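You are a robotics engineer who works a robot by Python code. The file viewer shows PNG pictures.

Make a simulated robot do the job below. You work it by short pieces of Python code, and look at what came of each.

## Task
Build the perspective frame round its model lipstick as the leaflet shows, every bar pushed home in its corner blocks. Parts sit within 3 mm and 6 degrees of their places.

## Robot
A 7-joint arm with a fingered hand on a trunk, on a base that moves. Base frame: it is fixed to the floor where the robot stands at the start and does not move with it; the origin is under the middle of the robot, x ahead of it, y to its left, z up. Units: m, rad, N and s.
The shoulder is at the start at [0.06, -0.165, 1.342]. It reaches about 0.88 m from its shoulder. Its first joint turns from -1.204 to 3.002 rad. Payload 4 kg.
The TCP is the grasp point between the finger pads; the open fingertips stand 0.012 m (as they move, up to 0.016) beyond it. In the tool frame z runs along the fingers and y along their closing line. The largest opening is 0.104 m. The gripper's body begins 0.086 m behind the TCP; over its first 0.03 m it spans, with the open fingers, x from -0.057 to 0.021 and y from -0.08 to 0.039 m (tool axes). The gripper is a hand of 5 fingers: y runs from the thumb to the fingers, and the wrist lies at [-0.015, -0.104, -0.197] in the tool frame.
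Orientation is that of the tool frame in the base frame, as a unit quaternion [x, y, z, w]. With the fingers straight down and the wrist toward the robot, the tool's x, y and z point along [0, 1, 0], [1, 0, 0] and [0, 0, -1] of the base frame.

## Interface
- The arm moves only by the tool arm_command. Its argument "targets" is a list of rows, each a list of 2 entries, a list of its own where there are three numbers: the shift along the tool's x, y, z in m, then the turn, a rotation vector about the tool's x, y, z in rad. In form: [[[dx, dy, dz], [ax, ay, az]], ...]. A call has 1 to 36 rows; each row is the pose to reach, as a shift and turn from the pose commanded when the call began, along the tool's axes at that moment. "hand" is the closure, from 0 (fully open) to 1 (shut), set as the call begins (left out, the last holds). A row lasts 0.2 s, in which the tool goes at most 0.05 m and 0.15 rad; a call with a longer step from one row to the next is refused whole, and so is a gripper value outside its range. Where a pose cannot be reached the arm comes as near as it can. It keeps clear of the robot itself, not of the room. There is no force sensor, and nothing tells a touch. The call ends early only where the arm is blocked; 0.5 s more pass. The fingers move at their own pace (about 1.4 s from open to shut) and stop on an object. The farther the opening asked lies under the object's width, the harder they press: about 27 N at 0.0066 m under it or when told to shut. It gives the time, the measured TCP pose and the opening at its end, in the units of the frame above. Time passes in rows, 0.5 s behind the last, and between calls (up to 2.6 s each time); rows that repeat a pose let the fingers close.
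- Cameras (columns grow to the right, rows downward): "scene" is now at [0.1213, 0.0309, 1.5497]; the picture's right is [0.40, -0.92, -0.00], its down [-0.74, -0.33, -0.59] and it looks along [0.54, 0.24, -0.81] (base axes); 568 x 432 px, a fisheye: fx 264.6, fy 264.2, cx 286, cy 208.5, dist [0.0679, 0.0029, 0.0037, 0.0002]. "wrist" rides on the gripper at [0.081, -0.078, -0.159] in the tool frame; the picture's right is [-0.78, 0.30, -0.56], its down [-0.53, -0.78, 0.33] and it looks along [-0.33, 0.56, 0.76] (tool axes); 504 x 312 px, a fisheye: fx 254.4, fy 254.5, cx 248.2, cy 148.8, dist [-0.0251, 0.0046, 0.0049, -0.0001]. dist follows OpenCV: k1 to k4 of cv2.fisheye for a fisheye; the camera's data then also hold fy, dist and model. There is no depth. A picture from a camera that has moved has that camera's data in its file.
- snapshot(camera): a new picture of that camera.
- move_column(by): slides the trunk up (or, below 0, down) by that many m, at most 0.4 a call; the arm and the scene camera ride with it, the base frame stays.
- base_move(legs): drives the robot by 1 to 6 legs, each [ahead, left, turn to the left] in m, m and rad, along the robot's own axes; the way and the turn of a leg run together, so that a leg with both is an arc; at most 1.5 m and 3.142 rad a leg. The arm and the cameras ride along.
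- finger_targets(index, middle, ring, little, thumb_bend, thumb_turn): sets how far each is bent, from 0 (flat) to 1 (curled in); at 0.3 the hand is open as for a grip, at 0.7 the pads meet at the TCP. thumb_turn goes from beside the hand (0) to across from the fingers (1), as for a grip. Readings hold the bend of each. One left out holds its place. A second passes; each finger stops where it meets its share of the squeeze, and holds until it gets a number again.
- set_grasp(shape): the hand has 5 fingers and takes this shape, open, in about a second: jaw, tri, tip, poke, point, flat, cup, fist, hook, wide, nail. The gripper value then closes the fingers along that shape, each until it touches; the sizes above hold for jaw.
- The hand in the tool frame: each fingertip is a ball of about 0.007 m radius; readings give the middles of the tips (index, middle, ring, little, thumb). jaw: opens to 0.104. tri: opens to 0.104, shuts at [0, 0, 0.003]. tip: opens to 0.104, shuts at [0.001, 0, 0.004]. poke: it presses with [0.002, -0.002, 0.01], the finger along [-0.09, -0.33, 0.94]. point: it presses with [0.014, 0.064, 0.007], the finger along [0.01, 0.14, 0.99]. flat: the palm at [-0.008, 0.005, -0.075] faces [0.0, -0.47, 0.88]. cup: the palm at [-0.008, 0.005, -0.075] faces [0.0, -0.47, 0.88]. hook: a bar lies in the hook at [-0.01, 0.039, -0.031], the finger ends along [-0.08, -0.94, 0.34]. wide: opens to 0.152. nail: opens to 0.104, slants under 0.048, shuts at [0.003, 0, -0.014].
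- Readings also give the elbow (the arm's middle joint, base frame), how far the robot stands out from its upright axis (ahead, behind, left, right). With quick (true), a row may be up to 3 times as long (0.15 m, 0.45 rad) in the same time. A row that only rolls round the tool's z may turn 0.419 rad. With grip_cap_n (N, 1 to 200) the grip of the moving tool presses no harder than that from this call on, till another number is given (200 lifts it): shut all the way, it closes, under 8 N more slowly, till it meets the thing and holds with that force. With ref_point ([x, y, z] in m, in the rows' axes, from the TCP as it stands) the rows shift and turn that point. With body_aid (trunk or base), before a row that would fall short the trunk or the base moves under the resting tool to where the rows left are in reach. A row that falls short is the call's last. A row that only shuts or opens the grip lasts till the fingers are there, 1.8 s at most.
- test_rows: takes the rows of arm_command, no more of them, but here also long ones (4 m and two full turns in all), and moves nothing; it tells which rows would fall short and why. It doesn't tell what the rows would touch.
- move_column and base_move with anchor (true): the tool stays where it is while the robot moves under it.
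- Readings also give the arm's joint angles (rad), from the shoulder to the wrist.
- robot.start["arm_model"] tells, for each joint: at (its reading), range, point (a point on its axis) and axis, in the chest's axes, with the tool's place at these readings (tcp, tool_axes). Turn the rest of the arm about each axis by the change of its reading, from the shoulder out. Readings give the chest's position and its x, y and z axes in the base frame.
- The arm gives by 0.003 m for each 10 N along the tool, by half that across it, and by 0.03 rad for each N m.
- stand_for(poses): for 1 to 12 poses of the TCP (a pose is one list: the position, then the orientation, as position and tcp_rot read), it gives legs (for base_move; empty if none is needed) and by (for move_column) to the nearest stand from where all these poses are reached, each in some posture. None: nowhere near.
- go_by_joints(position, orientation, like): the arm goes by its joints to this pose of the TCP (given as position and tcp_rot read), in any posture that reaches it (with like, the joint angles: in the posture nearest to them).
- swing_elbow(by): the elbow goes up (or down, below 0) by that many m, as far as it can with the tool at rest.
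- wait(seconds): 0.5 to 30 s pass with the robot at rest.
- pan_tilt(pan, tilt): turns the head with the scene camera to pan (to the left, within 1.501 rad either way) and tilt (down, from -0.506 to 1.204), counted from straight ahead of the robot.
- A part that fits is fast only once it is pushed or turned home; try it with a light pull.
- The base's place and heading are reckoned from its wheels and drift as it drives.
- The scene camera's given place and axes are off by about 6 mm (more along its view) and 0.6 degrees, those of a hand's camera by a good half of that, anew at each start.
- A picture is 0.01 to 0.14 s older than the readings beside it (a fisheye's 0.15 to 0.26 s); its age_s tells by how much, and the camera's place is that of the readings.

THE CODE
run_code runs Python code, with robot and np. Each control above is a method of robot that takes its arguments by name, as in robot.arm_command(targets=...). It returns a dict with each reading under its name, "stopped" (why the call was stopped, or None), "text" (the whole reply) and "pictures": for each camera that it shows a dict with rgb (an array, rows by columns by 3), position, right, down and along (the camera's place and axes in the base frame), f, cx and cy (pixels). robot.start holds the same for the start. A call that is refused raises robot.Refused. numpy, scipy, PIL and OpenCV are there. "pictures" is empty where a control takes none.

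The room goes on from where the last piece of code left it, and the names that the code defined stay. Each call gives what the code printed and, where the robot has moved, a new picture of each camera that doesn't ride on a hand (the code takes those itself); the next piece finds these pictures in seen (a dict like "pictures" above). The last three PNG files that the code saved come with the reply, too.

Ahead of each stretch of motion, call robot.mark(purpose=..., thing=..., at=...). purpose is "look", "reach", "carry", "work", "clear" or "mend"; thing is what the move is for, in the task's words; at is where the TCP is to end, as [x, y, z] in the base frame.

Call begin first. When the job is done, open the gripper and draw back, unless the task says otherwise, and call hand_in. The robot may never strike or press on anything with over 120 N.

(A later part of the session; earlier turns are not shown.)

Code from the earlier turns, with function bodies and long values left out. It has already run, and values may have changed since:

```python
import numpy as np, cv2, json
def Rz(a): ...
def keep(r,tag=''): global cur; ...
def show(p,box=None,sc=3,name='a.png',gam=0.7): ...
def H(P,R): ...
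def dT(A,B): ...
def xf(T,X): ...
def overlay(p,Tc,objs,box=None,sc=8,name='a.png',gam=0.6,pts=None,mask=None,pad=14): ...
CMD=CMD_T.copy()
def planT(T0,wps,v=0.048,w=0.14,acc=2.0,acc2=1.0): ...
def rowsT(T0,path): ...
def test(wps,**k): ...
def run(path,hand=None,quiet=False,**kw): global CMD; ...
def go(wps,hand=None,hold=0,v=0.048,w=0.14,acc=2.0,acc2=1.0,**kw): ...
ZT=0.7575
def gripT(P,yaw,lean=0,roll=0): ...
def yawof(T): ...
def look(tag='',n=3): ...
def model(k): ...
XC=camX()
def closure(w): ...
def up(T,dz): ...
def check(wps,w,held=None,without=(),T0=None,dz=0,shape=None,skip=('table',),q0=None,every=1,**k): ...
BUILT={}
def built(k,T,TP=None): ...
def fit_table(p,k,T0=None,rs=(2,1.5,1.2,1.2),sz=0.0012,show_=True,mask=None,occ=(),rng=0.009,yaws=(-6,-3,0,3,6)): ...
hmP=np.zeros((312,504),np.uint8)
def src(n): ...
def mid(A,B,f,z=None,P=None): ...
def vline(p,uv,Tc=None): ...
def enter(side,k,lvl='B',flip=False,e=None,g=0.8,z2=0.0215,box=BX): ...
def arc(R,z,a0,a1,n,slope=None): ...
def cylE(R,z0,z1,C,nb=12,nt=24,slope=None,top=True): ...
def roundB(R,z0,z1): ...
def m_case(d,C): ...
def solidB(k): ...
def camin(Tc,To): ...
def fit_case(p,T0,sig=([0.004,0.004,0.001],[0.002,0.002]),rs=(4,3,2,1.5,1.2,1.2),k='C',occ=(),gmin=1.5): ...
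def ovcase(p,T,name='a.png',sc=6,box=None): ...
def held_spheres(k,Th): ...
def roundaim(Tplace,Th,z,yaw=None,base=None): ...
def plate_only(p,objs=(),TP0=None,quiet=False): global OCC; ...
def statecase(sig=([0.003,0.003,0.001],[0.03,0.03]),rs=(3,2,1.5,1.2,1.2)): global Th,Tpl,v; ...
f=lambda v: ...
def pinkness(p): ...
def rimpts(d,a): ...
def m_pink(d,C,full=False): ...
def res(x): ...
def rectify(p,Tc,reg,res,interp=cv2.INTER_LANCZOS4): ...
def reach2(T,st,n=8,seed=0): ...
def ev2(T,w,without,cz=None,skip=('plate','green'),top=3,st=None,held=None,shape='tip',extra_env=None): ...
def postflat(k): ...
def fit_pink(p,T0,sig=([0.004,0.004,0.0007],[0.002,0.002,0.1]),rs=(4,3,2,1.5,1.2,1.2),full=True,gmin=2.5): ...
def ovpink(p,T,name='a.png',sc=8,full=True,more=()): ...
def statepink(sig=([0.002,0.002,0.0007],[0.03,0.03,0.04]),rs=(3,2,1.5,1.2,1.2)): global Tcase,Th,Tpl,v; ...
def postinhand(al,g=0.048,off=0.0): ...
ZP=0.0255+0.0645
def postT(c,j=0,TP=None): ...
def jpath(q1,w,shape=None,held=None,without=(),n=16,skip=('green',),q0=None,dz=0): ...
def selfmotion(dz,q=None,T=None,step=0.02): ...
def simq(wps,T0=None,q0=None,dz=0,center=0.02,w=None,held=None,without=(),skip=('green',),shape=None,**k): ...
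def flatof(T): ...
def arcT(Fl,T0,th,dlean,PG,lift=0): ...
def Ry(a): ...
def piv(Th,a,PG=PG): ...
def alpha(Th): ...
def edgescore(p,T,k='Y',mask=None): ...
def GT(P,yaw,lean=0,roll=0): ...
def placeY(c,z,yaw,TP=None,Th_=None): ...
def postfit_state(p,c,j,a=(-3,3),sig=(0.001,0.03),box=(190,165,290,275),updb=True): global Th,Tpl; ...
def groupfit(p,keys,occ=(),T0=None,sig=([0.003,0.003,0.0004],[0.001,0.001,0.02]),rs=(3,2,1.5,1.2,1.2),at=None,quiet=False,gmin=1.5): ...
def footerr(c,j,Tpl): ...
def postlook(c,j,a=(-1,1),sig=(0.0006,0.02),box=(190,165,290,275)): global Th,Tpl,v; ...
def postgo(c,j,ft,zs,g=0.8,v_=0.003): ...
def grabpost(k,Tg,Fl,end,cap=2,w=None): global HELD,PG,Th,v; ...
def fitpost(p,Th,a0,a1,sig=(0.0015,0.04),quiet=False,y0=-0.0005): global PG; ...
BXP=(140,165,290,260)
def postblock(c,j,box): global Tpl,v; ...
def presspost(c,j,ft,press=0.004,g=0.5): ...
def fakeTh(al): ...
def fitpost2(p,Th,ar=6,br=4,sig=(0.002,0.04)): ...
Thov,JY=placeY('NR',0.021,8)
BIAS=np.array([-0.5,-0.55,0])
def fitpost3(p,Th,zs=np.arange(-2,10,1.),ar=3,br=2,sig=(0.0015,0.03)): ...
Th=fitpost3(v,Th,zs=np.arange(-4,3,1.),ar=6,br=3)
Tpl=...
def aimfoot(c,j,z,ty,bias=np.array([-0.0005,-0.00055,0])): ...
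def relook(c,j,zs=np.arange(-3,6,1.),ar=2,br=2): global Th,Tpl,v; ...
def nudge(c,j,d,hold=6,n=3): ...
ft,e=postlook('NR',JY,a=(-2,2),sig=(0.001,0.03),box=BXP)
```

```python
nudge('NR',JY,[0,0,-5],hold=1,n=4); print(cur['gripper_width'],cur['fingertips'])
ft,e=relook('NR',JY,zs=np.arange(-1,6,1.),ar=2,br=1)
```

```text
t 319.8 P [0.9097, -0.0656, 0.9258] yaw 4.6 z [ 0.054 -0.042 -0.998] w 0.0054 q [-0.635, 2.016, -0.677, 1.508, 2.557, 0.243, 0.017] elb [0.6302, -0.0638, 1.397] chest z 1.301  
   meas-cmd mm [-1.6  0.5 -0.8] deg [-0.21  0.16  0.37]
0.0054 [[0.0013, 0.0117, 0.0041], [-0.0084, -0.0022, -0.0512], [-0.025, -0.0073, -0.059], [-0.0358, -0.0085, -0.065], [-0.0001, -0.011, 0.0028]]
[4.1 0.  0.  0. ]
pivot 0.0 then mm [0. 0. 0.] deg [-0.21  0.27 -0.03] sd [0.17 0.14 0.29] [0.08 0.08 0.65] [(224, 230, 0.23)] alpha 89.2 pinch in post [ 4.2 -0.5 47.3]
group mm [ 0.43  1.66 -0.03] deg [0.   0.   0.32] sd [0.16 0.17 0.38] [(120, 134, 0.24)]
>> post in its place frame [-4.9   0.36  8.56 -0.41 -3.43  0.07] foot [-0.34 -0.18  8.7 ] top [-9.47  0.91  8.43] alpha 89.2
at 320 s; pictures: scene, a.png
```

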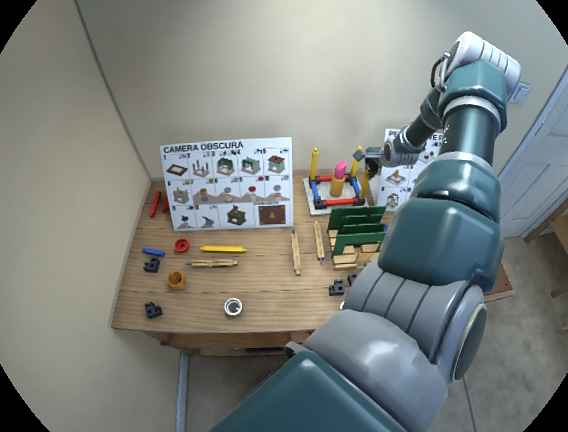

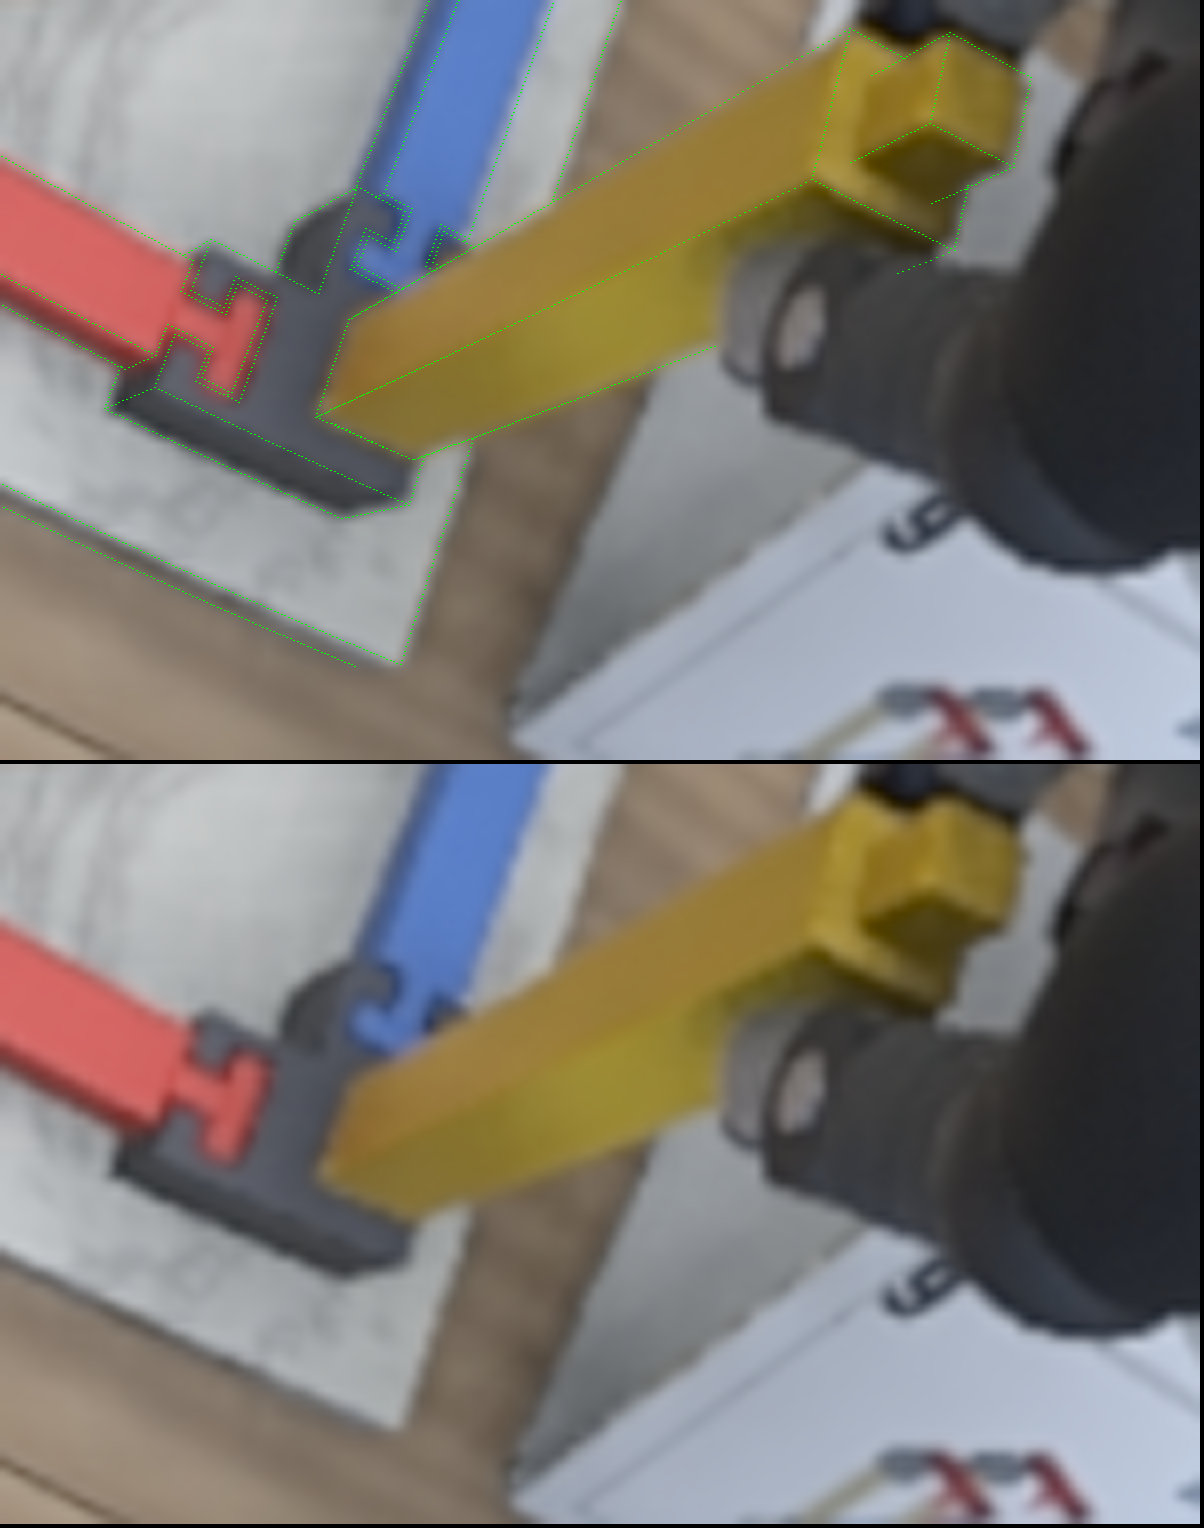

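```python
Tq=CMD@postT('NR',JY,Tpl)
def sh(T,d): T=T.copy(); T[:3,3]+=Tq[:3,:3]@np.array(d)/1e3; return T
go([(sh(CMD,[0.5,-0.7,-6.5]),0.003),(sh(CMD,[7.2,-1.2,-9.0]),0.003)],acc=0.5,acc2=0.5,hold=1); print(cur['gripper_width'],cur['fingertips'])
ft,e=relook('NR',JY,zs=np.arange(-1,5,1.),ar=5,br=1)
```

```text
t 321.4 P [0.9087, -0.073, 0.9172] yaw 4.5 z [ 0.058 -0.043 -0.997] w 0.0053 q [-0.639, 1.977, -0.667, 1.48, 2.532, 0.236, 0.01] elb [0.6294, -0.073, 1.3869] chest z 1.301  
   meas-cmd mm [-2.4  0.4 -0.4] deg [-0.27 -0.09  0.21]
0.0053 [[0.0013, 0.0117, 0.0041], [-0.0084, -0.0022, -0.0512], [-0.025, -0.0073, -0.059], [-0.0358, -0.0085, -0.065], [0.0007, -0.0091, 0.0033]]
[4.14 3.   0.   1.  ]
pivot 0.0 then mm [ 1.1 -0.1 -1.6] deg [0.04 0.15 0.61] sd [0.18 0.14 0.28] [0.08 0.09 0.6 ] [(230, 238, 0.2)] alpha 92.3 pinch in post [ 2.8 -0.4 47.7]
group mm [ 0.19  0.74 -0.05] deg [-0.   -0.    0.15] sd [0.16 0.16 0.38] [(133, 142, 0.3)]
>> post in its place frame [ 0.19  0.24 -0.64 -0.03 -0.3   0.95] foot [ 0.58  0.21 -0.64] top [-0.21  0.27 -0.64] alpha 92.3
at 321 s; pictures: scene, a.png
```

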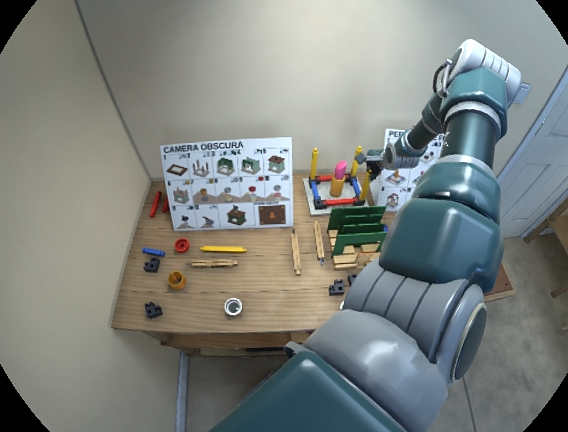

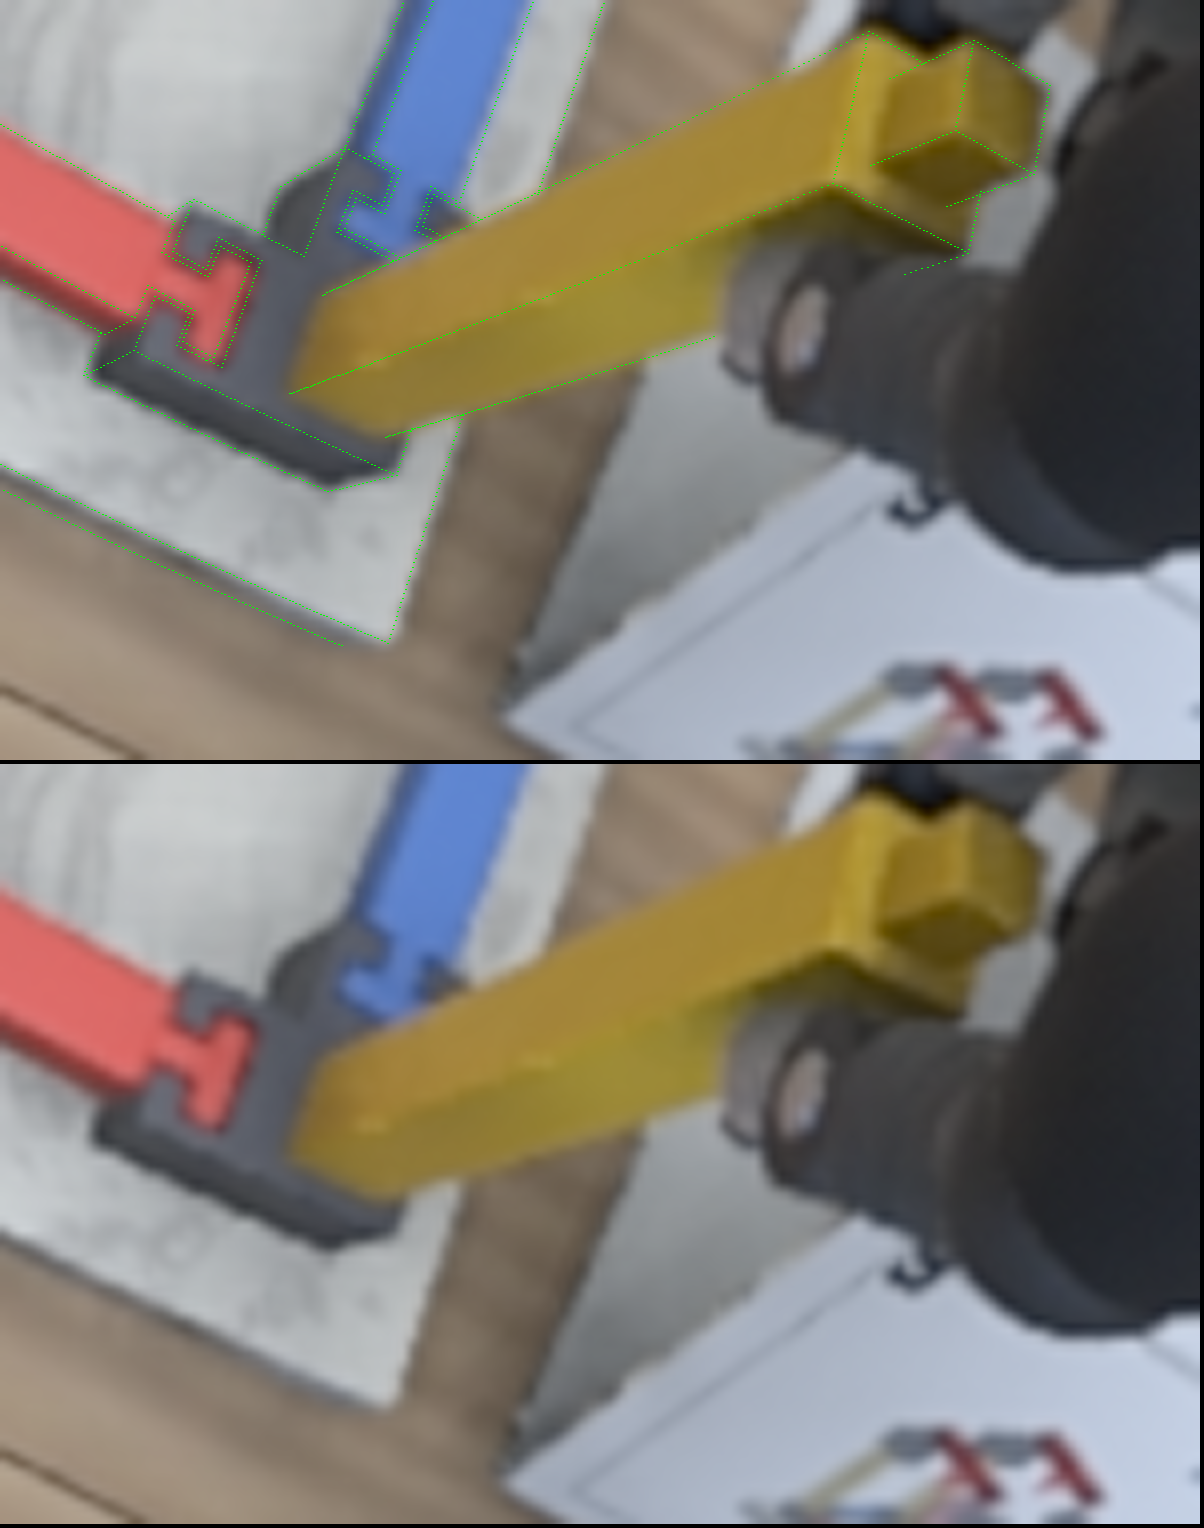

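```python
built('YNR',BUILT['BNR']@H([0,0,ZP],Rz(90*JY))); HELD=None
GRY=gripT([0.050,0.002,0.0128],90,0,-2.6); Tpick=postflat('Y2')@GRY; Tpre=up(Tpick,0.035)
T0=CMD.copy(); A=up(T0,0.001); Bq=up(T0,0.058); Bq[:3,3]+=[-0.002,0,0]
wp=[(Bq,0.025),mid(Bq,Tpre,0.3,P=[0.84,0.04,0.975]),mid(Bq,Tpre,0.8,P=[0.745,0.24,0.88]),Tpre]
check(wp+[Tpick],0.036,T0=A,skip=('table','green'),without=['Y2'])
if test([A]+wp+[Tpick]):
    robot.mark(purpose='clear',thing='let go of the third yellow post',at=Bq[:3,3].tolist())
    path=[T0,A]+planT(A,wp); n=2+5
    run(path[:n],hand=closure(0.04),grip_cap_n=200)
    robot.mark(purpose='reach',thing='fourth yellow post',at=Tpick[:3,3].tolist())
    run(path[n:]+[path[-1]],hand=closure(0.025))
    v=look('pre Y2',n=5); Tp=fit_table(v,'Y2'); show(v,name='b.png',sc=3); print(cur['fingertips'])
```

```text
0:1 YNRb/curled | 1:9 YNRa/tip | 2:14 YNRb/tip | 3:22 YNRb/tip | 4:45 YNRb/tip | 5:65 YNRb/curled | 6:63 pan0/tip | 7:52 pan0/tip !24 | 8:60 pan0/curled !43 | 9:66 CO/finger !45 | 10:71 CO/finger !48 | 11:72 CO/finger !113 | 12:68 CO/finger !234 | 13:45 wp1/tip !344 | 14:12 wp1/tip !393 | 15:-1 wp1/tip !415 | 16:-6 wp1/tip !419 | joint margin 0.02 [-1.13  2.5   0.54  2.27  2.84  1.65 -0.36]
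17 rows: would fall short: row 8, 9, 10, 11, 12, 13, 14, 15, 16, 17 (row 8: joint 2, 5 at its end (1 is at the shoulder); short by 0.02 m and 0.0 rad; another posture of the arm reaches the last pose; with body_aid the robot looks for a place from which the rows are in reach)
fingertips at the last pose, as now bent (base frame): [[0.724, 0.357, 0.767], [0.708, 0.348, 0.821], [0.703, 0.331, 0.829], [0.702, 0.32, 0.835], [0.703, 0.356, 0.767]]
at 321 s; pictures: scene
```

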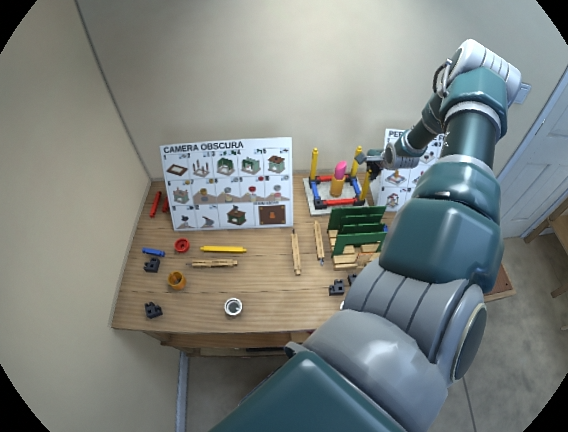

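```python
Q,E,M,_=simq([A,(Bq,0.025)],center=0); qB=Q[-1]; print(qB.round(2))
for d in (-0.2,0.2):
    for q,e_ in selfmotion(d,qB)[:200:20]: print(d,q.round(2),e_.round(3))
rng=np.random.default_rng(1); res_=[]
for i in range(200):
    a=GT([rng.uniform(0.84,0.90),rng.uniform(-0.04,0.06),rng.uniform(0.975,0.985)],rng.uniform(-10,40),rng.uniform(-25,15),rng.uniform(-20,15))
    b=mid(a,Tpre,0.7,P=[rng.uniform(0.73,0.79),rng.uniform(0.18,0.26),rng.uniform(0.87,0.92)])
    Q,E,M,_=simq([a,b,Tpre],T0=Bq,q0=qB,center=0); res_.append((M.min()-E.max()*10-0.3*abs(Q[-1,4]),len(Q),a,b,Q[-1],M.min(),np.abs(np.diff(Q,axis=0)).max()))
res_.sort(key=lambda r:-r[0])
for r in res_[:8]: print(round(r[5],2),r[1],r[2][:3,3].round(3),yawof(r[2]).round(),r[2][:3,2].round(2),r[3][:3,3].round(3),r[4].round(2),round(r[6],2))
```

```text
[-0.41  2.07 -0.85  1.56  2.48  0.17  0.07]
-0.2 [-0.4   2.07 -0.85  1.56  2.49  0.17  0.06] [ 0.617 -0.076  1.434]
-0.2 [-0.32  2.04 -0.87  1.56  2.74  0.14 -0.24] [ 0.61  -0.089  1.43 ]
-0.2 [-0.29  2.03 -0.88  1.56  2.84  0.13 -0.37] [ 0.608 -0.094  1.428]
-0.2 [-0.29  2.03 -0.88  1.56  2.84  0.13 -0.37] [ 0.608 -0.094  1.428]
-0.2 [-0.29  2.03 -0.88  1.56  2.84  0.13 -0.37] [ 0.608 -0.094  1.428]
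-0.2 [-0.29  2.03 -0.88  1.56  2.84  0.13 -0.37] [ 0.608 -0.094  1.428]
-0.2 [-0.29  2.03 -0.88  1.56  2.84  0.13 -0.37] [ 0.608 -0.094  1.428]
-0.2 [-0.29  2.03 -0.88  1.56  2.84  0.13 -0.37] [ 0.608 -0.094  1.428]
-0.2 [-0.29  2.03 -0.88  1.56  2.84  0.13 -0.37] [ 0.608 -0.094  1.428]
-0.2 [-0.29  2.03 -0.88  1.56  2.84  0.13 -0.37] [ 0.608 -0.094  1.428]
0.2 [-0.41  2.08 -0.85  1.56  2.47  0.17  0.09] [ 0.618 -0.074  1.434]
0.2 [-0.53  2.13 -0.83  1.56  2.25  0.23  0.39] [ 0.629 -0.051  1.439]
0.2 [-0.65  2.19 -0.83  1.56  2.14  0.31  0.6 ] [ 0.64  -0.025  1.441]
0.2 [-0.65  2.19 -0.83  1.56  2.14  0.31  0.6 ] [ 0.64  -0.025  1.441]
0.2 [-0.65  2.19 -0.83  1.56  2.14  0.31  0.6 ] [ 0.64  -0.025  1.441]
0.2 [-0.65  2.19 -0.83  1.56  2.14  0.31  0.6 ] [ 0.64  -0.025  1.441]
0.2 [-0.65  2.19 -0.83  1.56  2.14  0.31  0.6 ] [ 0.64  -0.025  1.441]
0.2 [-0.65  2.19 -0.83  1.56  2.14  0.31  0.6 ] [ 0.64  -0.025  1.441]
0.2 [-0.65  2.19 -0.83  1.56  2.14  0.31  0.6 ] [ 0.64  -0.025  1.441]
0.2 [-0.65  2.19 -0.83  1.56  2.14  0.31  0.6 ] [ 0.64  -0.025  1.441]
0.4 17 [0.899 0.033 0.983] 38.0 [-0.34  0.05 -0.94] [0.753 0.22  0.879] [ 0.32  0.64 -0.78  1.7  -0.01 -1.45  1.55] 0.53
0.4 17 [ 0.858 -0.036  0.984] 29.0 [-0.24  0.06 -0.97] [0.776 0.217 0.918] [ 0.37  0.68 -0.87  1.7   0.03 -1.45  1.61] 0.91
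0.4 16 [0.868 0.019 0.984] 20.0 [-0.31  0.29 -0.91] [0.787 0.219 0.873] [ 0.3   0.63 -0.75  1.7  -0.03 -1.45  1.53] 1.0
0.38 17 [ 0.887 -0.021  0.983] 23.0 [-0.33  0.26 -0.91] [0.755 0.218 0.909] [ 0.36  0.68 -0.85  1.7   0.02 -1.45  1.6 ] 0.9
0.36 17 [0.855 0.037 0.977] 35.0 [-0.33  0.24 -0.91] [0.74  0.21  0.886] [ 0.5   0.75 -1.06  1.7   0.11 -1.44  1.73] 0.94
0.4 16 [0.874 0.051 0.984] 28.0 [-0.16  0.31 -0.94] [0.766 0.25  0.896] [ 0.52  0.76 -1.09  1.7   0.13 -1.44  1.75] 1.23
0.34 17 [0.86  0.007 0.985] 30.0 [-0.35  0.26 -0.9 ] [0.767 0.195 0.887] [ 0.44  0.72 -0.97  1.7   0.08 -1.45  1.68] 1.04
0.34 17 [ 0.856 -0.012  0.983] 30.0 [-0.28  0.23 -0.93] [0.78  0.194 0.901] [ 0.49  0.74 -1.04  1.7   0.11 -1.44  1.72] 1.08
at 321 s; pictures: none, as the robot has not moved
```

```python
res2=[]
for i in range(120):
    a=GT([rng.uniform(0.87,0.90),rng.uniform(-0.02,0.06),rng.uniform(0.98,0.99)],rng.uniform(15,40),rng.uniform(-15,10),rng.uniform(12,24))
    b=mid(a,Tpre,0.7,P=[rng.uniform(0.73,0.77),rng.uniform(0.2,0.26),rng.uniform(0.87,0.9)])
    Q,E,M,_=simq([(Bq,0.025),a,b,Tpre],T0=A,center=0); st=np.abs(np.diff(Q,axis=0)).max(); res2.append((M.min()-E.max()*10-0.3*abs(Q[-1,4])-0.5*st,len(Q),a,b,Q[-1],M.min(),st))
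res2.sort(key=lambda r:-r[0])
for r in res2[:4]:
    print(round(r[5],2),r[1],r[2][:3,3].round(3),yawof(r[2]).round(),r[2][:3,2].round(2),r[3][:3,3].round(3),r[4].round(2),round(r[6],2))
    wp=[(Bq,0.025),r[2],r[3],Tpre]; check(wp,0.036,T0=A,skip=('table','green'),without=['Y2']); test([A]+wp+[Tpick])
```

```text
0.33 20 [ 0.881 -0.001  0.981] 38.0 [-0.43  0.01 -0.9 ] [0.76  0.248 0.889] [ 0.33  0.65 -0.8   1.7  -0.   -1.45  1.56] 0.45
0:1 YNRb/curled | 1:9 YNRa/tip | 2:14 YNRb/tip | 3:23 YNRb/tip | 4:27 YNRb/tip | 5:34 YNRb/tip | 6:42 YNRb/curled | 7:41 YNRb/curled | 8:46 YNRb/curled | 9:49 pink/curled | 10:57 pink/curled | 11:54 CO/finger | 12:40 CO/finger | 13:48 CO/finger | 14:55 CO/finger | 15:59 CO/finger | 16:59 CO/finger | 17:42 wp1/tip | 18:22 wp1/tip | 19:19 wp1/tip | joint margin 0.36 [ 0.44  0.72 -0.98  1.7   0.08 -1.44  1.68]
21 rows: ok
0.33 20 [ 0.882 -0.007  0.988] 42.0 [-0.35 -0.09 -0.93] [0.745 0.242 0.872] [ 0.29  0.62 -0.73  1.7  -0.04 -1.45  1.51] 0.48
0:1 YNRb/curled | 1:9 YNRa/tip | 2:14 YNRb/tip | 3:24 YNRb/tip | 4:28 YNRb/tip | 5:35 YNRb/tip | 6:46 YNRb/tip | 7:50 YNRb/curled | 8:53 pink/tip | 9:56 pink/curled | 10:59 pink/curled | 11:47 pan0/tip | 12:47 CO/finger | 13:52 CO/finger | 14:60 CO/finger | 15:63 CO/finger | 16:62 CO/finger | 17:40 wp1/tip | 18:22 wp1/tip | 19:19 wp1/tip | joint margin 0.36 [ 0.43  0.72 -0.95  1.7   0.07 -1.45  1.67]
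21 rows: ok
0.33 21 [ 0.888 -0.013  0.987] 40.0 [-0.44 -0.04 -0.9 ] [0.763 0.203 0.886] [ 0.32  0.64 -0.78  1.7  -0.01 -1.45  1.55] 0.51
0:1 YNRb/curled | 1:9 YNRa/tip | 2:14 YNRb/tip | 3:23 YNRb/tip | 4:27 YNRb/tip | 5:31 YNRb/tip | 6:39 YNRb/tip | 7:46 YNRb/curled | 8:45 YNRb/curled | 9:48 YNRb/curled | 10:49 pink/curled | 11:56 pan0/tip | 12:45 pan0/tip | 13:46 CO/finger | 14:52 CO/finger | 15:57 CO/finger | 16:59 CO/finger | 17:59 CO/finger | 18:38 wp1/tip | 19:21 wp1/tip | 20:19 wp1/tip | joint margin 0.36 [ 0.44  0.72 -0.96  1.7   0.07 -1.45  1.68]
21 rows: ok
0.33 20 [0.897 0.    0.987] 40.0 [-0.36  0.04 -0.93] [0.766 0.235 0.875] [ 0.4   0.7  -0.91  1.7   0.05 -1.45  1.64] 0.51
0:1 YNRb/curled | 1:9 YNRa/tip | 2:14 YNRb/tip | 3:24 YNRb/tip | 4:30 YNRb/tip | 5:39 YNRb/tip | 6:47 YNRb/tip | 7:47 pink/tip | 8:46 pink/tip | 9:46 pink/curled | 10:49 pink/curled | 11:50 pan0/tip | 12:34 CO/finger | 13:39 CO/finger | 14:47 CO/finger | 15:52 CO/finger | 16:55 CO/finger | 17:40 wp1/tip | 18:22 wp1/tip | 19:19 wp1/tip | joint margin 0.36 [ 0.47  0.74 -1.02  1.7   0.1  -1.44  1.71]
21 rows: ok
at 321 s; pictures: scene
```

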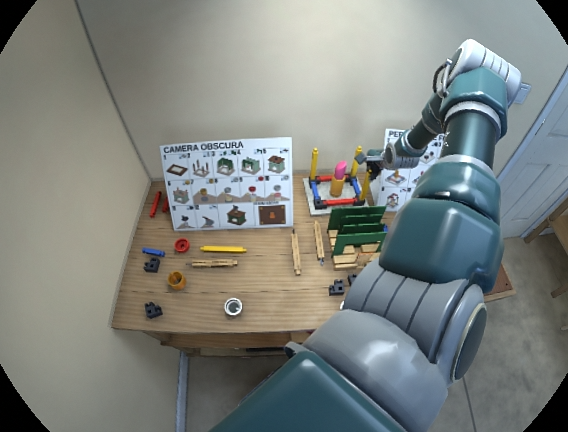

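```python
r=res2[1]; A=up(T0,0.007); wp=[(Bq,0.025),r[2],r[3],Tpre]
robot.mark(purpose='clear',thing='let go of the third yellow post',at=Bq[:3,3].tolist())
path=[up(T0,0.002),A]+planT(A,wp); n=2+5
run(path[:n],hand=closure(0.04),grip_cap_n=200)
robot.mark(purpose='reach',thing='fourth yellow post',at=Tpick[:3,3].tolist())
ok=robot.test_rows(targets=rowsT(CMD,path[n:]))['text']; print(ok[:60])
if ok.startswith('every'):
    run(path[n:]+[path[-1]],hand=closure(0.025))
    v=look('pre Y2',n=5); Tp=fit_table(v,'Y2'); show(v,name='b.png',sc=3); print(cur['fingertips'])
```

```text
t 323.2 P [0.9007, -0.0548, 0.9786] yaw 13.5 z [-0.056 -0.022 -0.998] w 0.0382 q [-0.093, 1.965, -0.89, 1.504, 2.285, -0.14, -0.037] elb [0.5898, -0.1177, 1.414] chest z 1.2993  
   meas-cmd mm [-1.4  1.6 -0.2] deg [0.27 0.2  0.16]
every row is in reach
fingertips at the last pose, as now be
t 327.6 P [0.7134, 0.3573, 0.8046] yaw 0.2 z [ 0.047 -0.004 -0.999] w 0.024 q [0.248, 0.574, -0.651, 1.698, -0.086, -1.445, 1.442] elb [0.5303, 0.0301, 1.0216] chest z 1.2992  
   meas-cmd mm [-1.9  1.3 -1.5] deg [-0.25 -0.07  0.19]
Y2 moved [ 0.  -3.5  1.8  0.  -0.   0.1] sd [0.23 0.13 0.48] [(331, 335, 0.12)]
[[-0.0005, 0.0198, 0.0045], [-0.0095, -0.004, -0.0476], [-0.0248, -0.0067, -0.0553], [-0.0353, -0.0075, -0.062], [0.0001, -0.021, 0.0032]]
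at 328 s; pictures: scene, a.png, b.png
```

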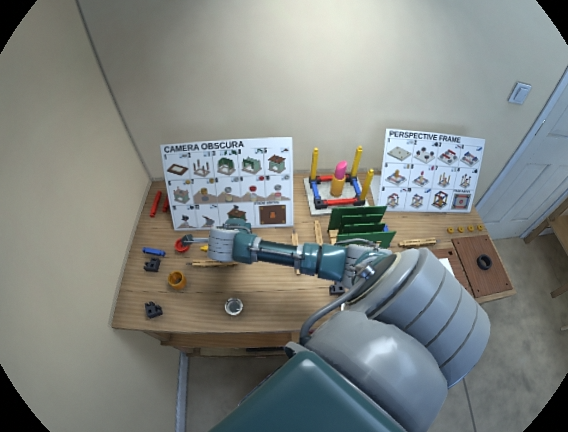

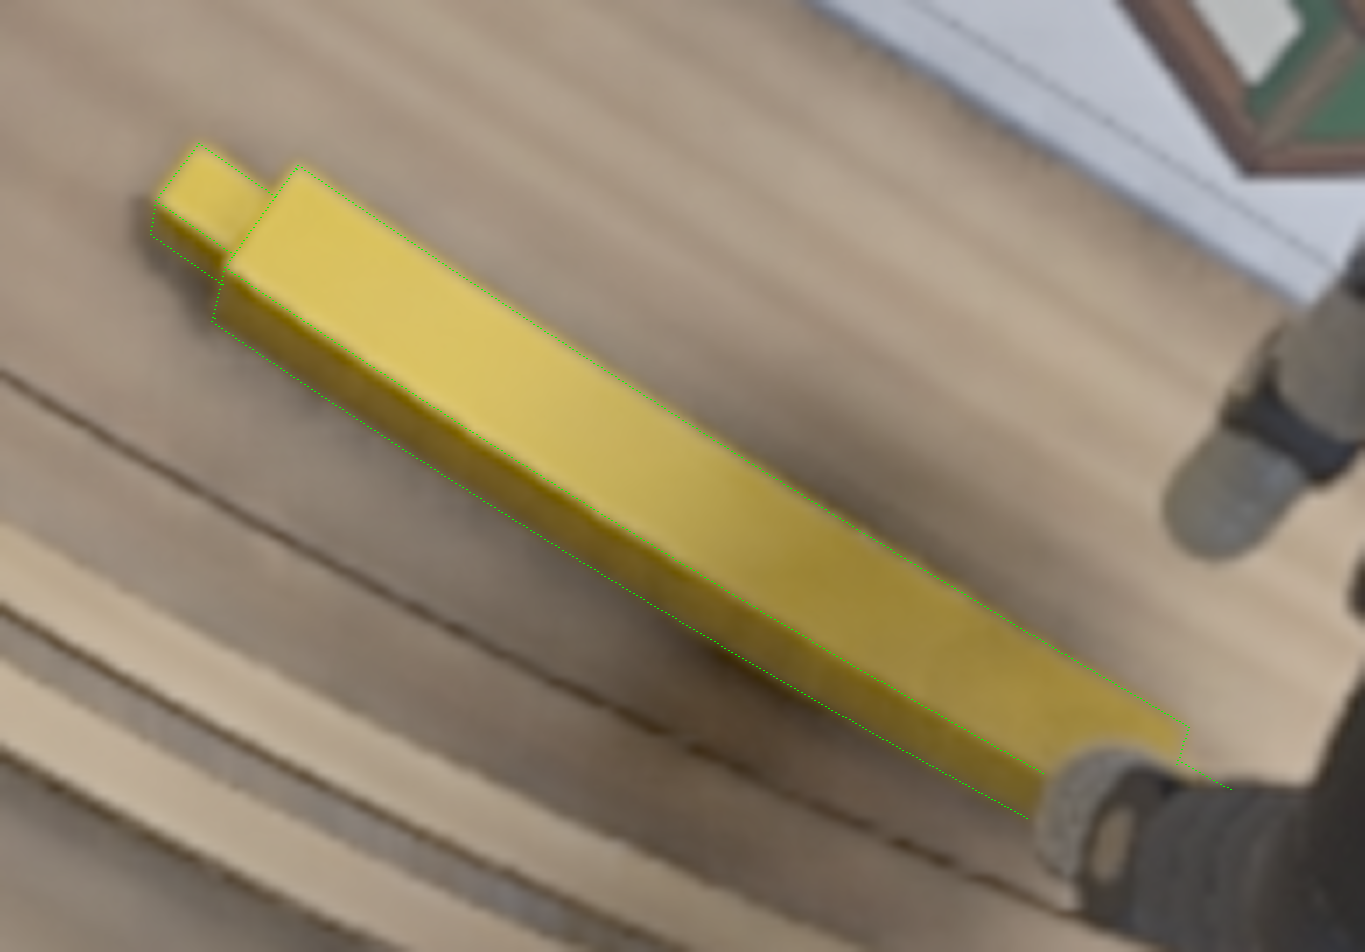

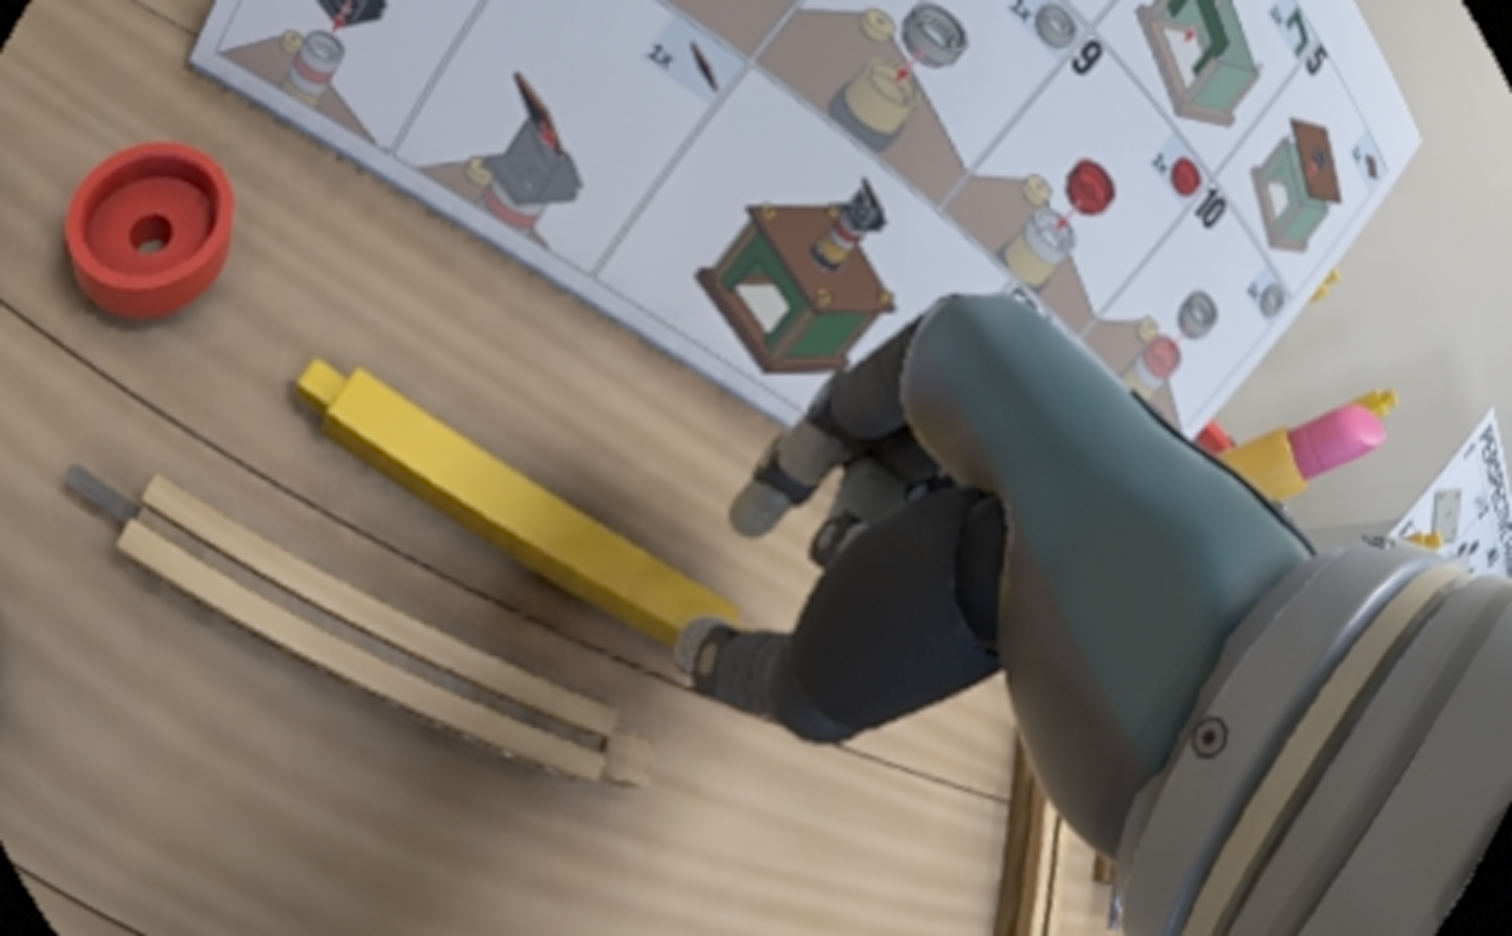

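```python
GRY=gripT([0.051,0.0015,0.0128],90,0,-2.6); Fl=flatof(CMD@Tp); Tg=Fl@GRY; print('to go',dT(Tg,CMD).round(1))
grabpost('Y2',Tg,Fl,+1)
```

```text
to go [  0.6  -5.4 -32.5  -0.   -0.   -0. ]
6 rows: ok
t 328.9 P [0.7126, 0.351, 0.7725] yaw 0.0 z [ 0.048 -0.003 -0.999] w 0.0244 q [0.22, 0.559, -0.66, 1.627, -0.12, -1.367, 1.473] elb [0.5216, 0.0309, 1.016] chest z 1.2993  
   meas-cmd mm [-3.3  0.4 -1. ] deg [-0.16 -0.15  0.05]
t 330.1 P [0.7129, 0.3512, 0.7724] yaw 0.0 z [ 0.045 -0.003 -0.999] w 0.0093 q [0.22, 0.557, -0.66, 1.625, -0.119, -1.365, 1.471] elb [0.5234, 0.0296, 1.016] chest z 1.2992  
   meas-cmd mm [-3.   0.6 -1.1] deg [-0.16  0.01  0.05]
[[-0.0004  0.0126  0.0052]
 [ 0.0001 -0.0151  0.0025]]
Y2 moved [ 1.3  1.6 -0.5  0.  -0.   0. ] sd [0.31 0.19 0.55] [(387, 401, 0.11)]
pinch in post [-1.6 -0.9 52.8] alpha 180.0039964998955
at 330 s; pictures: scene, a.png
```

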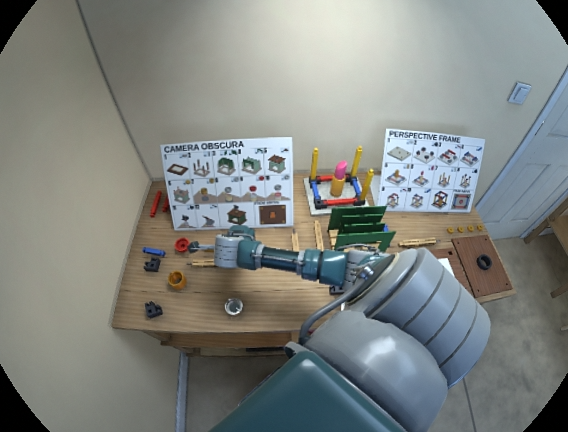

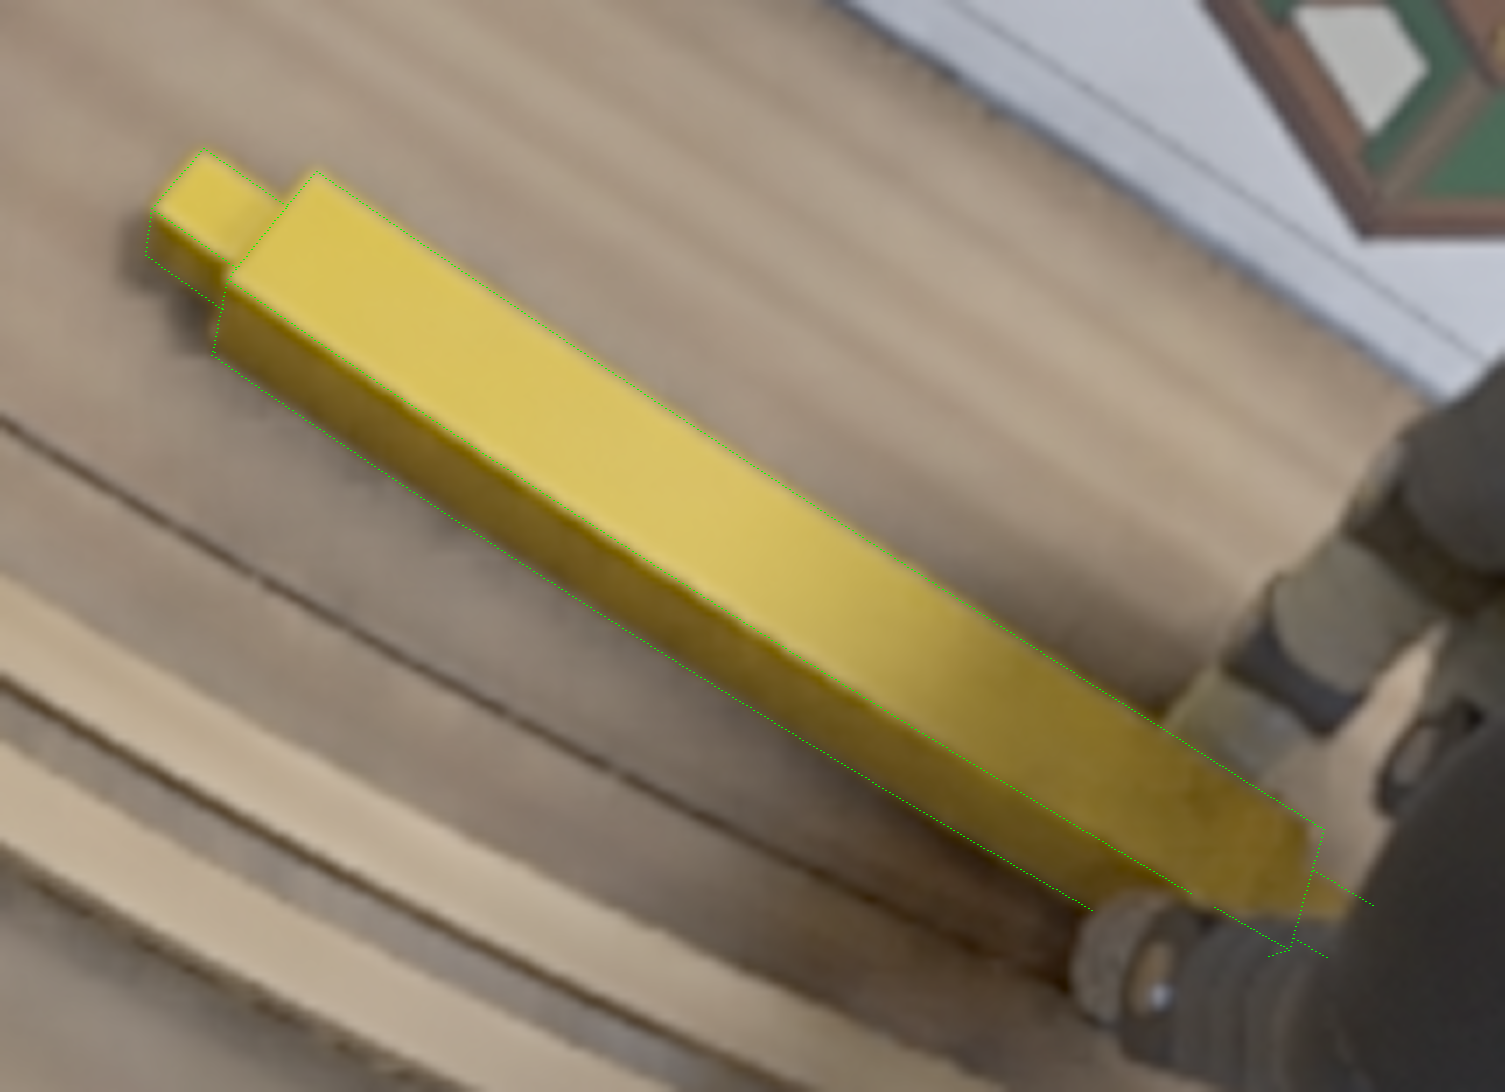

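```python
wp=[GT([0.716,0.345,0.81],0,0,-2.6),GT([0.72,0.325,0.885],1,0,-2.6),GT([0.775,0.20,0.945],5,0,-2.6)]
check(wp,0.016,skip=('table','green'),v=0.03)
if test(wp,v=0.03):
    robot.mark(purpose='carry',thing='fourth yellow post: raise it upright',at=wp[-1][:3,3].tolist())
    go(wp,v=0.03,hold=1); print(cur['fingertips'])
    v=look('hang Y2',n=5); Th=fitpost(v,Th,-100,-40,sig=(0.003,0.04)); Th=fitpost3(v,Th,zs=np.arange(-4,2,1.),ar=2,br=2); W=v['T']@Th; print('incline',np.degrees(np.arcsin(W[2,2])),'foot z',(xf(W,np.array([[0,0,-0.0763]]))[0,2]-ZT)*1e3)
    overlay(v,XC,[(Th,*model('Y'))],box=(110,130,290,240),sc=7,mask=hmP)
```

```text
0:6 wp1/tip | 1:16 wp1/tip | 2:35 wp1/tip | 3:62 wp1/tip | 4:89 wp1/tip | 5:95 CO/finger | 6:94 CO/finger | 7:91 CO/finger | 8:89 CO/finger | 9:87 CO/finger | 10:86 CO/finger | 11:86 CO/finger | joint margin 0.41 [-0.17  1.16 -0.12  2.1   0.4  -1.33  1.33]
12 rows: ok
t 333.1 P [0.7729, 0.1992, 0.9443] yaw 5.2 z [ 0.044  0.003 -0.999] w 0.0079 q [-0.136, 1.197, -0.182, 2.107, 0.408, -1.314, 1.368] elb [0.5682, -0.1304, 1.172] chest z 1.2993  
   meas-cmd mm [-2.1 -0.8 -0.7] deg [-0.04  0.08  0.19]
[[0.0007, 0.0098, 0.0046], [-0.008, -0.0035, -0.0513], [-0.025, -0.007, -0.0595], [-0.0354, -0.008, -0.0655], [0.001, -0.0127, 0.0028]]
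pivot -89.0 then mm [ 0.4  0.1 -2.5] deg [-0.57  0.7   1.57] sd [0.16 0.15 0.33] [0.1  0.09 0.93] [(199, 206, 0.31)] alpha 91.7 pinch in post [-2.2 -0.6 54.3]
[3.86 0.   0.   0.  ]
pivot 0.0 then mm [ 0.   0.1 -0. ] deg [-0.01  0.    0.46] sd [0.17 0.14 0.32] [0.1  0.09 0.88] [(198, 204, 0.32)] alpha 91.7 pinch in post [-2.2 -0.6 54.4]
incline 87.44434144019846 foot z 51.53106372235994
at 333 s; pictures: scene, a.png
```

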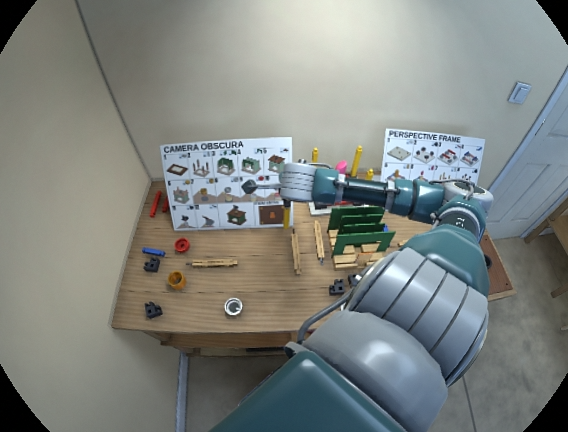

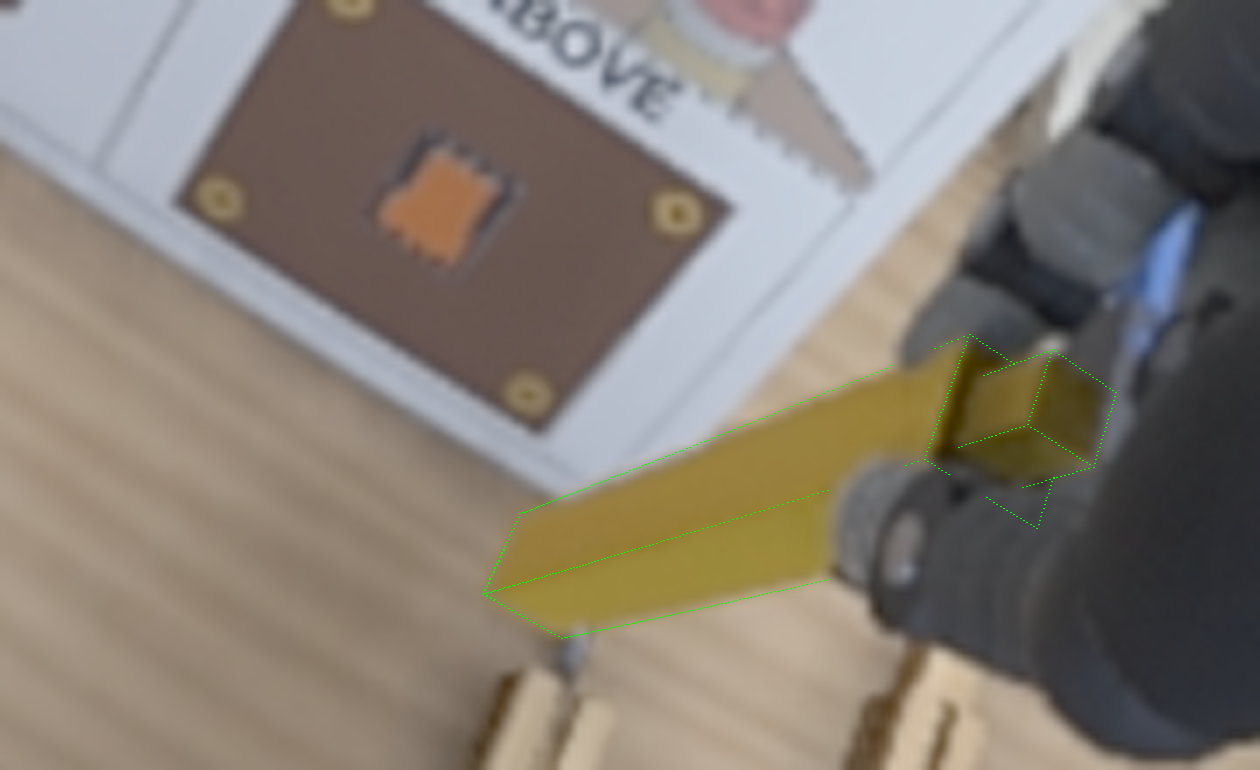

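```python
Thov,JY=placeY('NL',0.022,8); wp=[mid(CMD,Thov,0.6,P=[0.835,0.125,Thov[2,3]+0.010]),Thov]
check(wp,0.016,held=('Y',Th),skip=('table','green'),v=0.03)
if test(wp+[up(Thov,-0.026)],v=0.03):
    robot.mark(purpose='carry',thing='fourth yellow post to the near-left corner block',at=placeY('NL',0,8)[0][:3,3].tolist())
    go(wp,v=0.03,hand=1.0,grip_cap_n=10,hold=2); print(cur['fingertips'])
    ft,e=relook('NL',JY,zs=np.arange(-2,2,1.),ar=6,br=2)
```

```text
0:33 wp2/held | 1:33 wp2/held | 2:33 CO/held | 3:33 CO/held | 4:43 wp3/held | 5:23 BNLa/held | 6:11 BNLa/held | 7:8 BNLa/held | 8:8 BNLa/held | joint margin 0.41 [-0.48  1.31  0.24  1.71  0.74 -0.93  0.96]
10 rows: ok
t 335.4 P [0.8876, 0.0912, 0.9456] yaw 7.9 z [ 0.013 -0.025 -1.   ] w 0.0076 q [-0.588, 1.396, 0.26, 1.721, 0.757, -0.866, 1.051] elb [0.57, -0.1578, 1.2433] chest z 1.299  
   meas-cmd mm [-2.1  0.3 -0.5] deg [0.24 0.04 0.01]
[[0.0009, 0.0091, 0.0035], [-0.0091, -0.0022, -0.0574], [-0.0249, -0.0049, -0.0663], [-0.0366, -0.0046, -0.0713], [0.0013, -0.0097, 0.0034]]
[4.24 2.   1.   0.  ]
pivot 0.0 then mm [ 0.8  0.  -1.3] deg [-0.52  0.58  0.78] sd [0.18 0.14 0.29] [0.08 0.09 0.81] [(190, 199, 0.27)] alpha 94.3 pinch in post [-3.3 -0.5 56. ]
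group mm [0.93 0.13 0.14] deg [ 0.01  0.   -0.13] sd [0.18 0.18 0.39] [(113, 120, 0.24)]
>> post in its place frame [-2.01 -3.63 19.4  -1.54  2.76  0.93] foot [-5.67 -5.71 19.51] top [ 1.65 -1.56 19.28] alpha 94.3
at 335 s; pictures: scene, a.png
```

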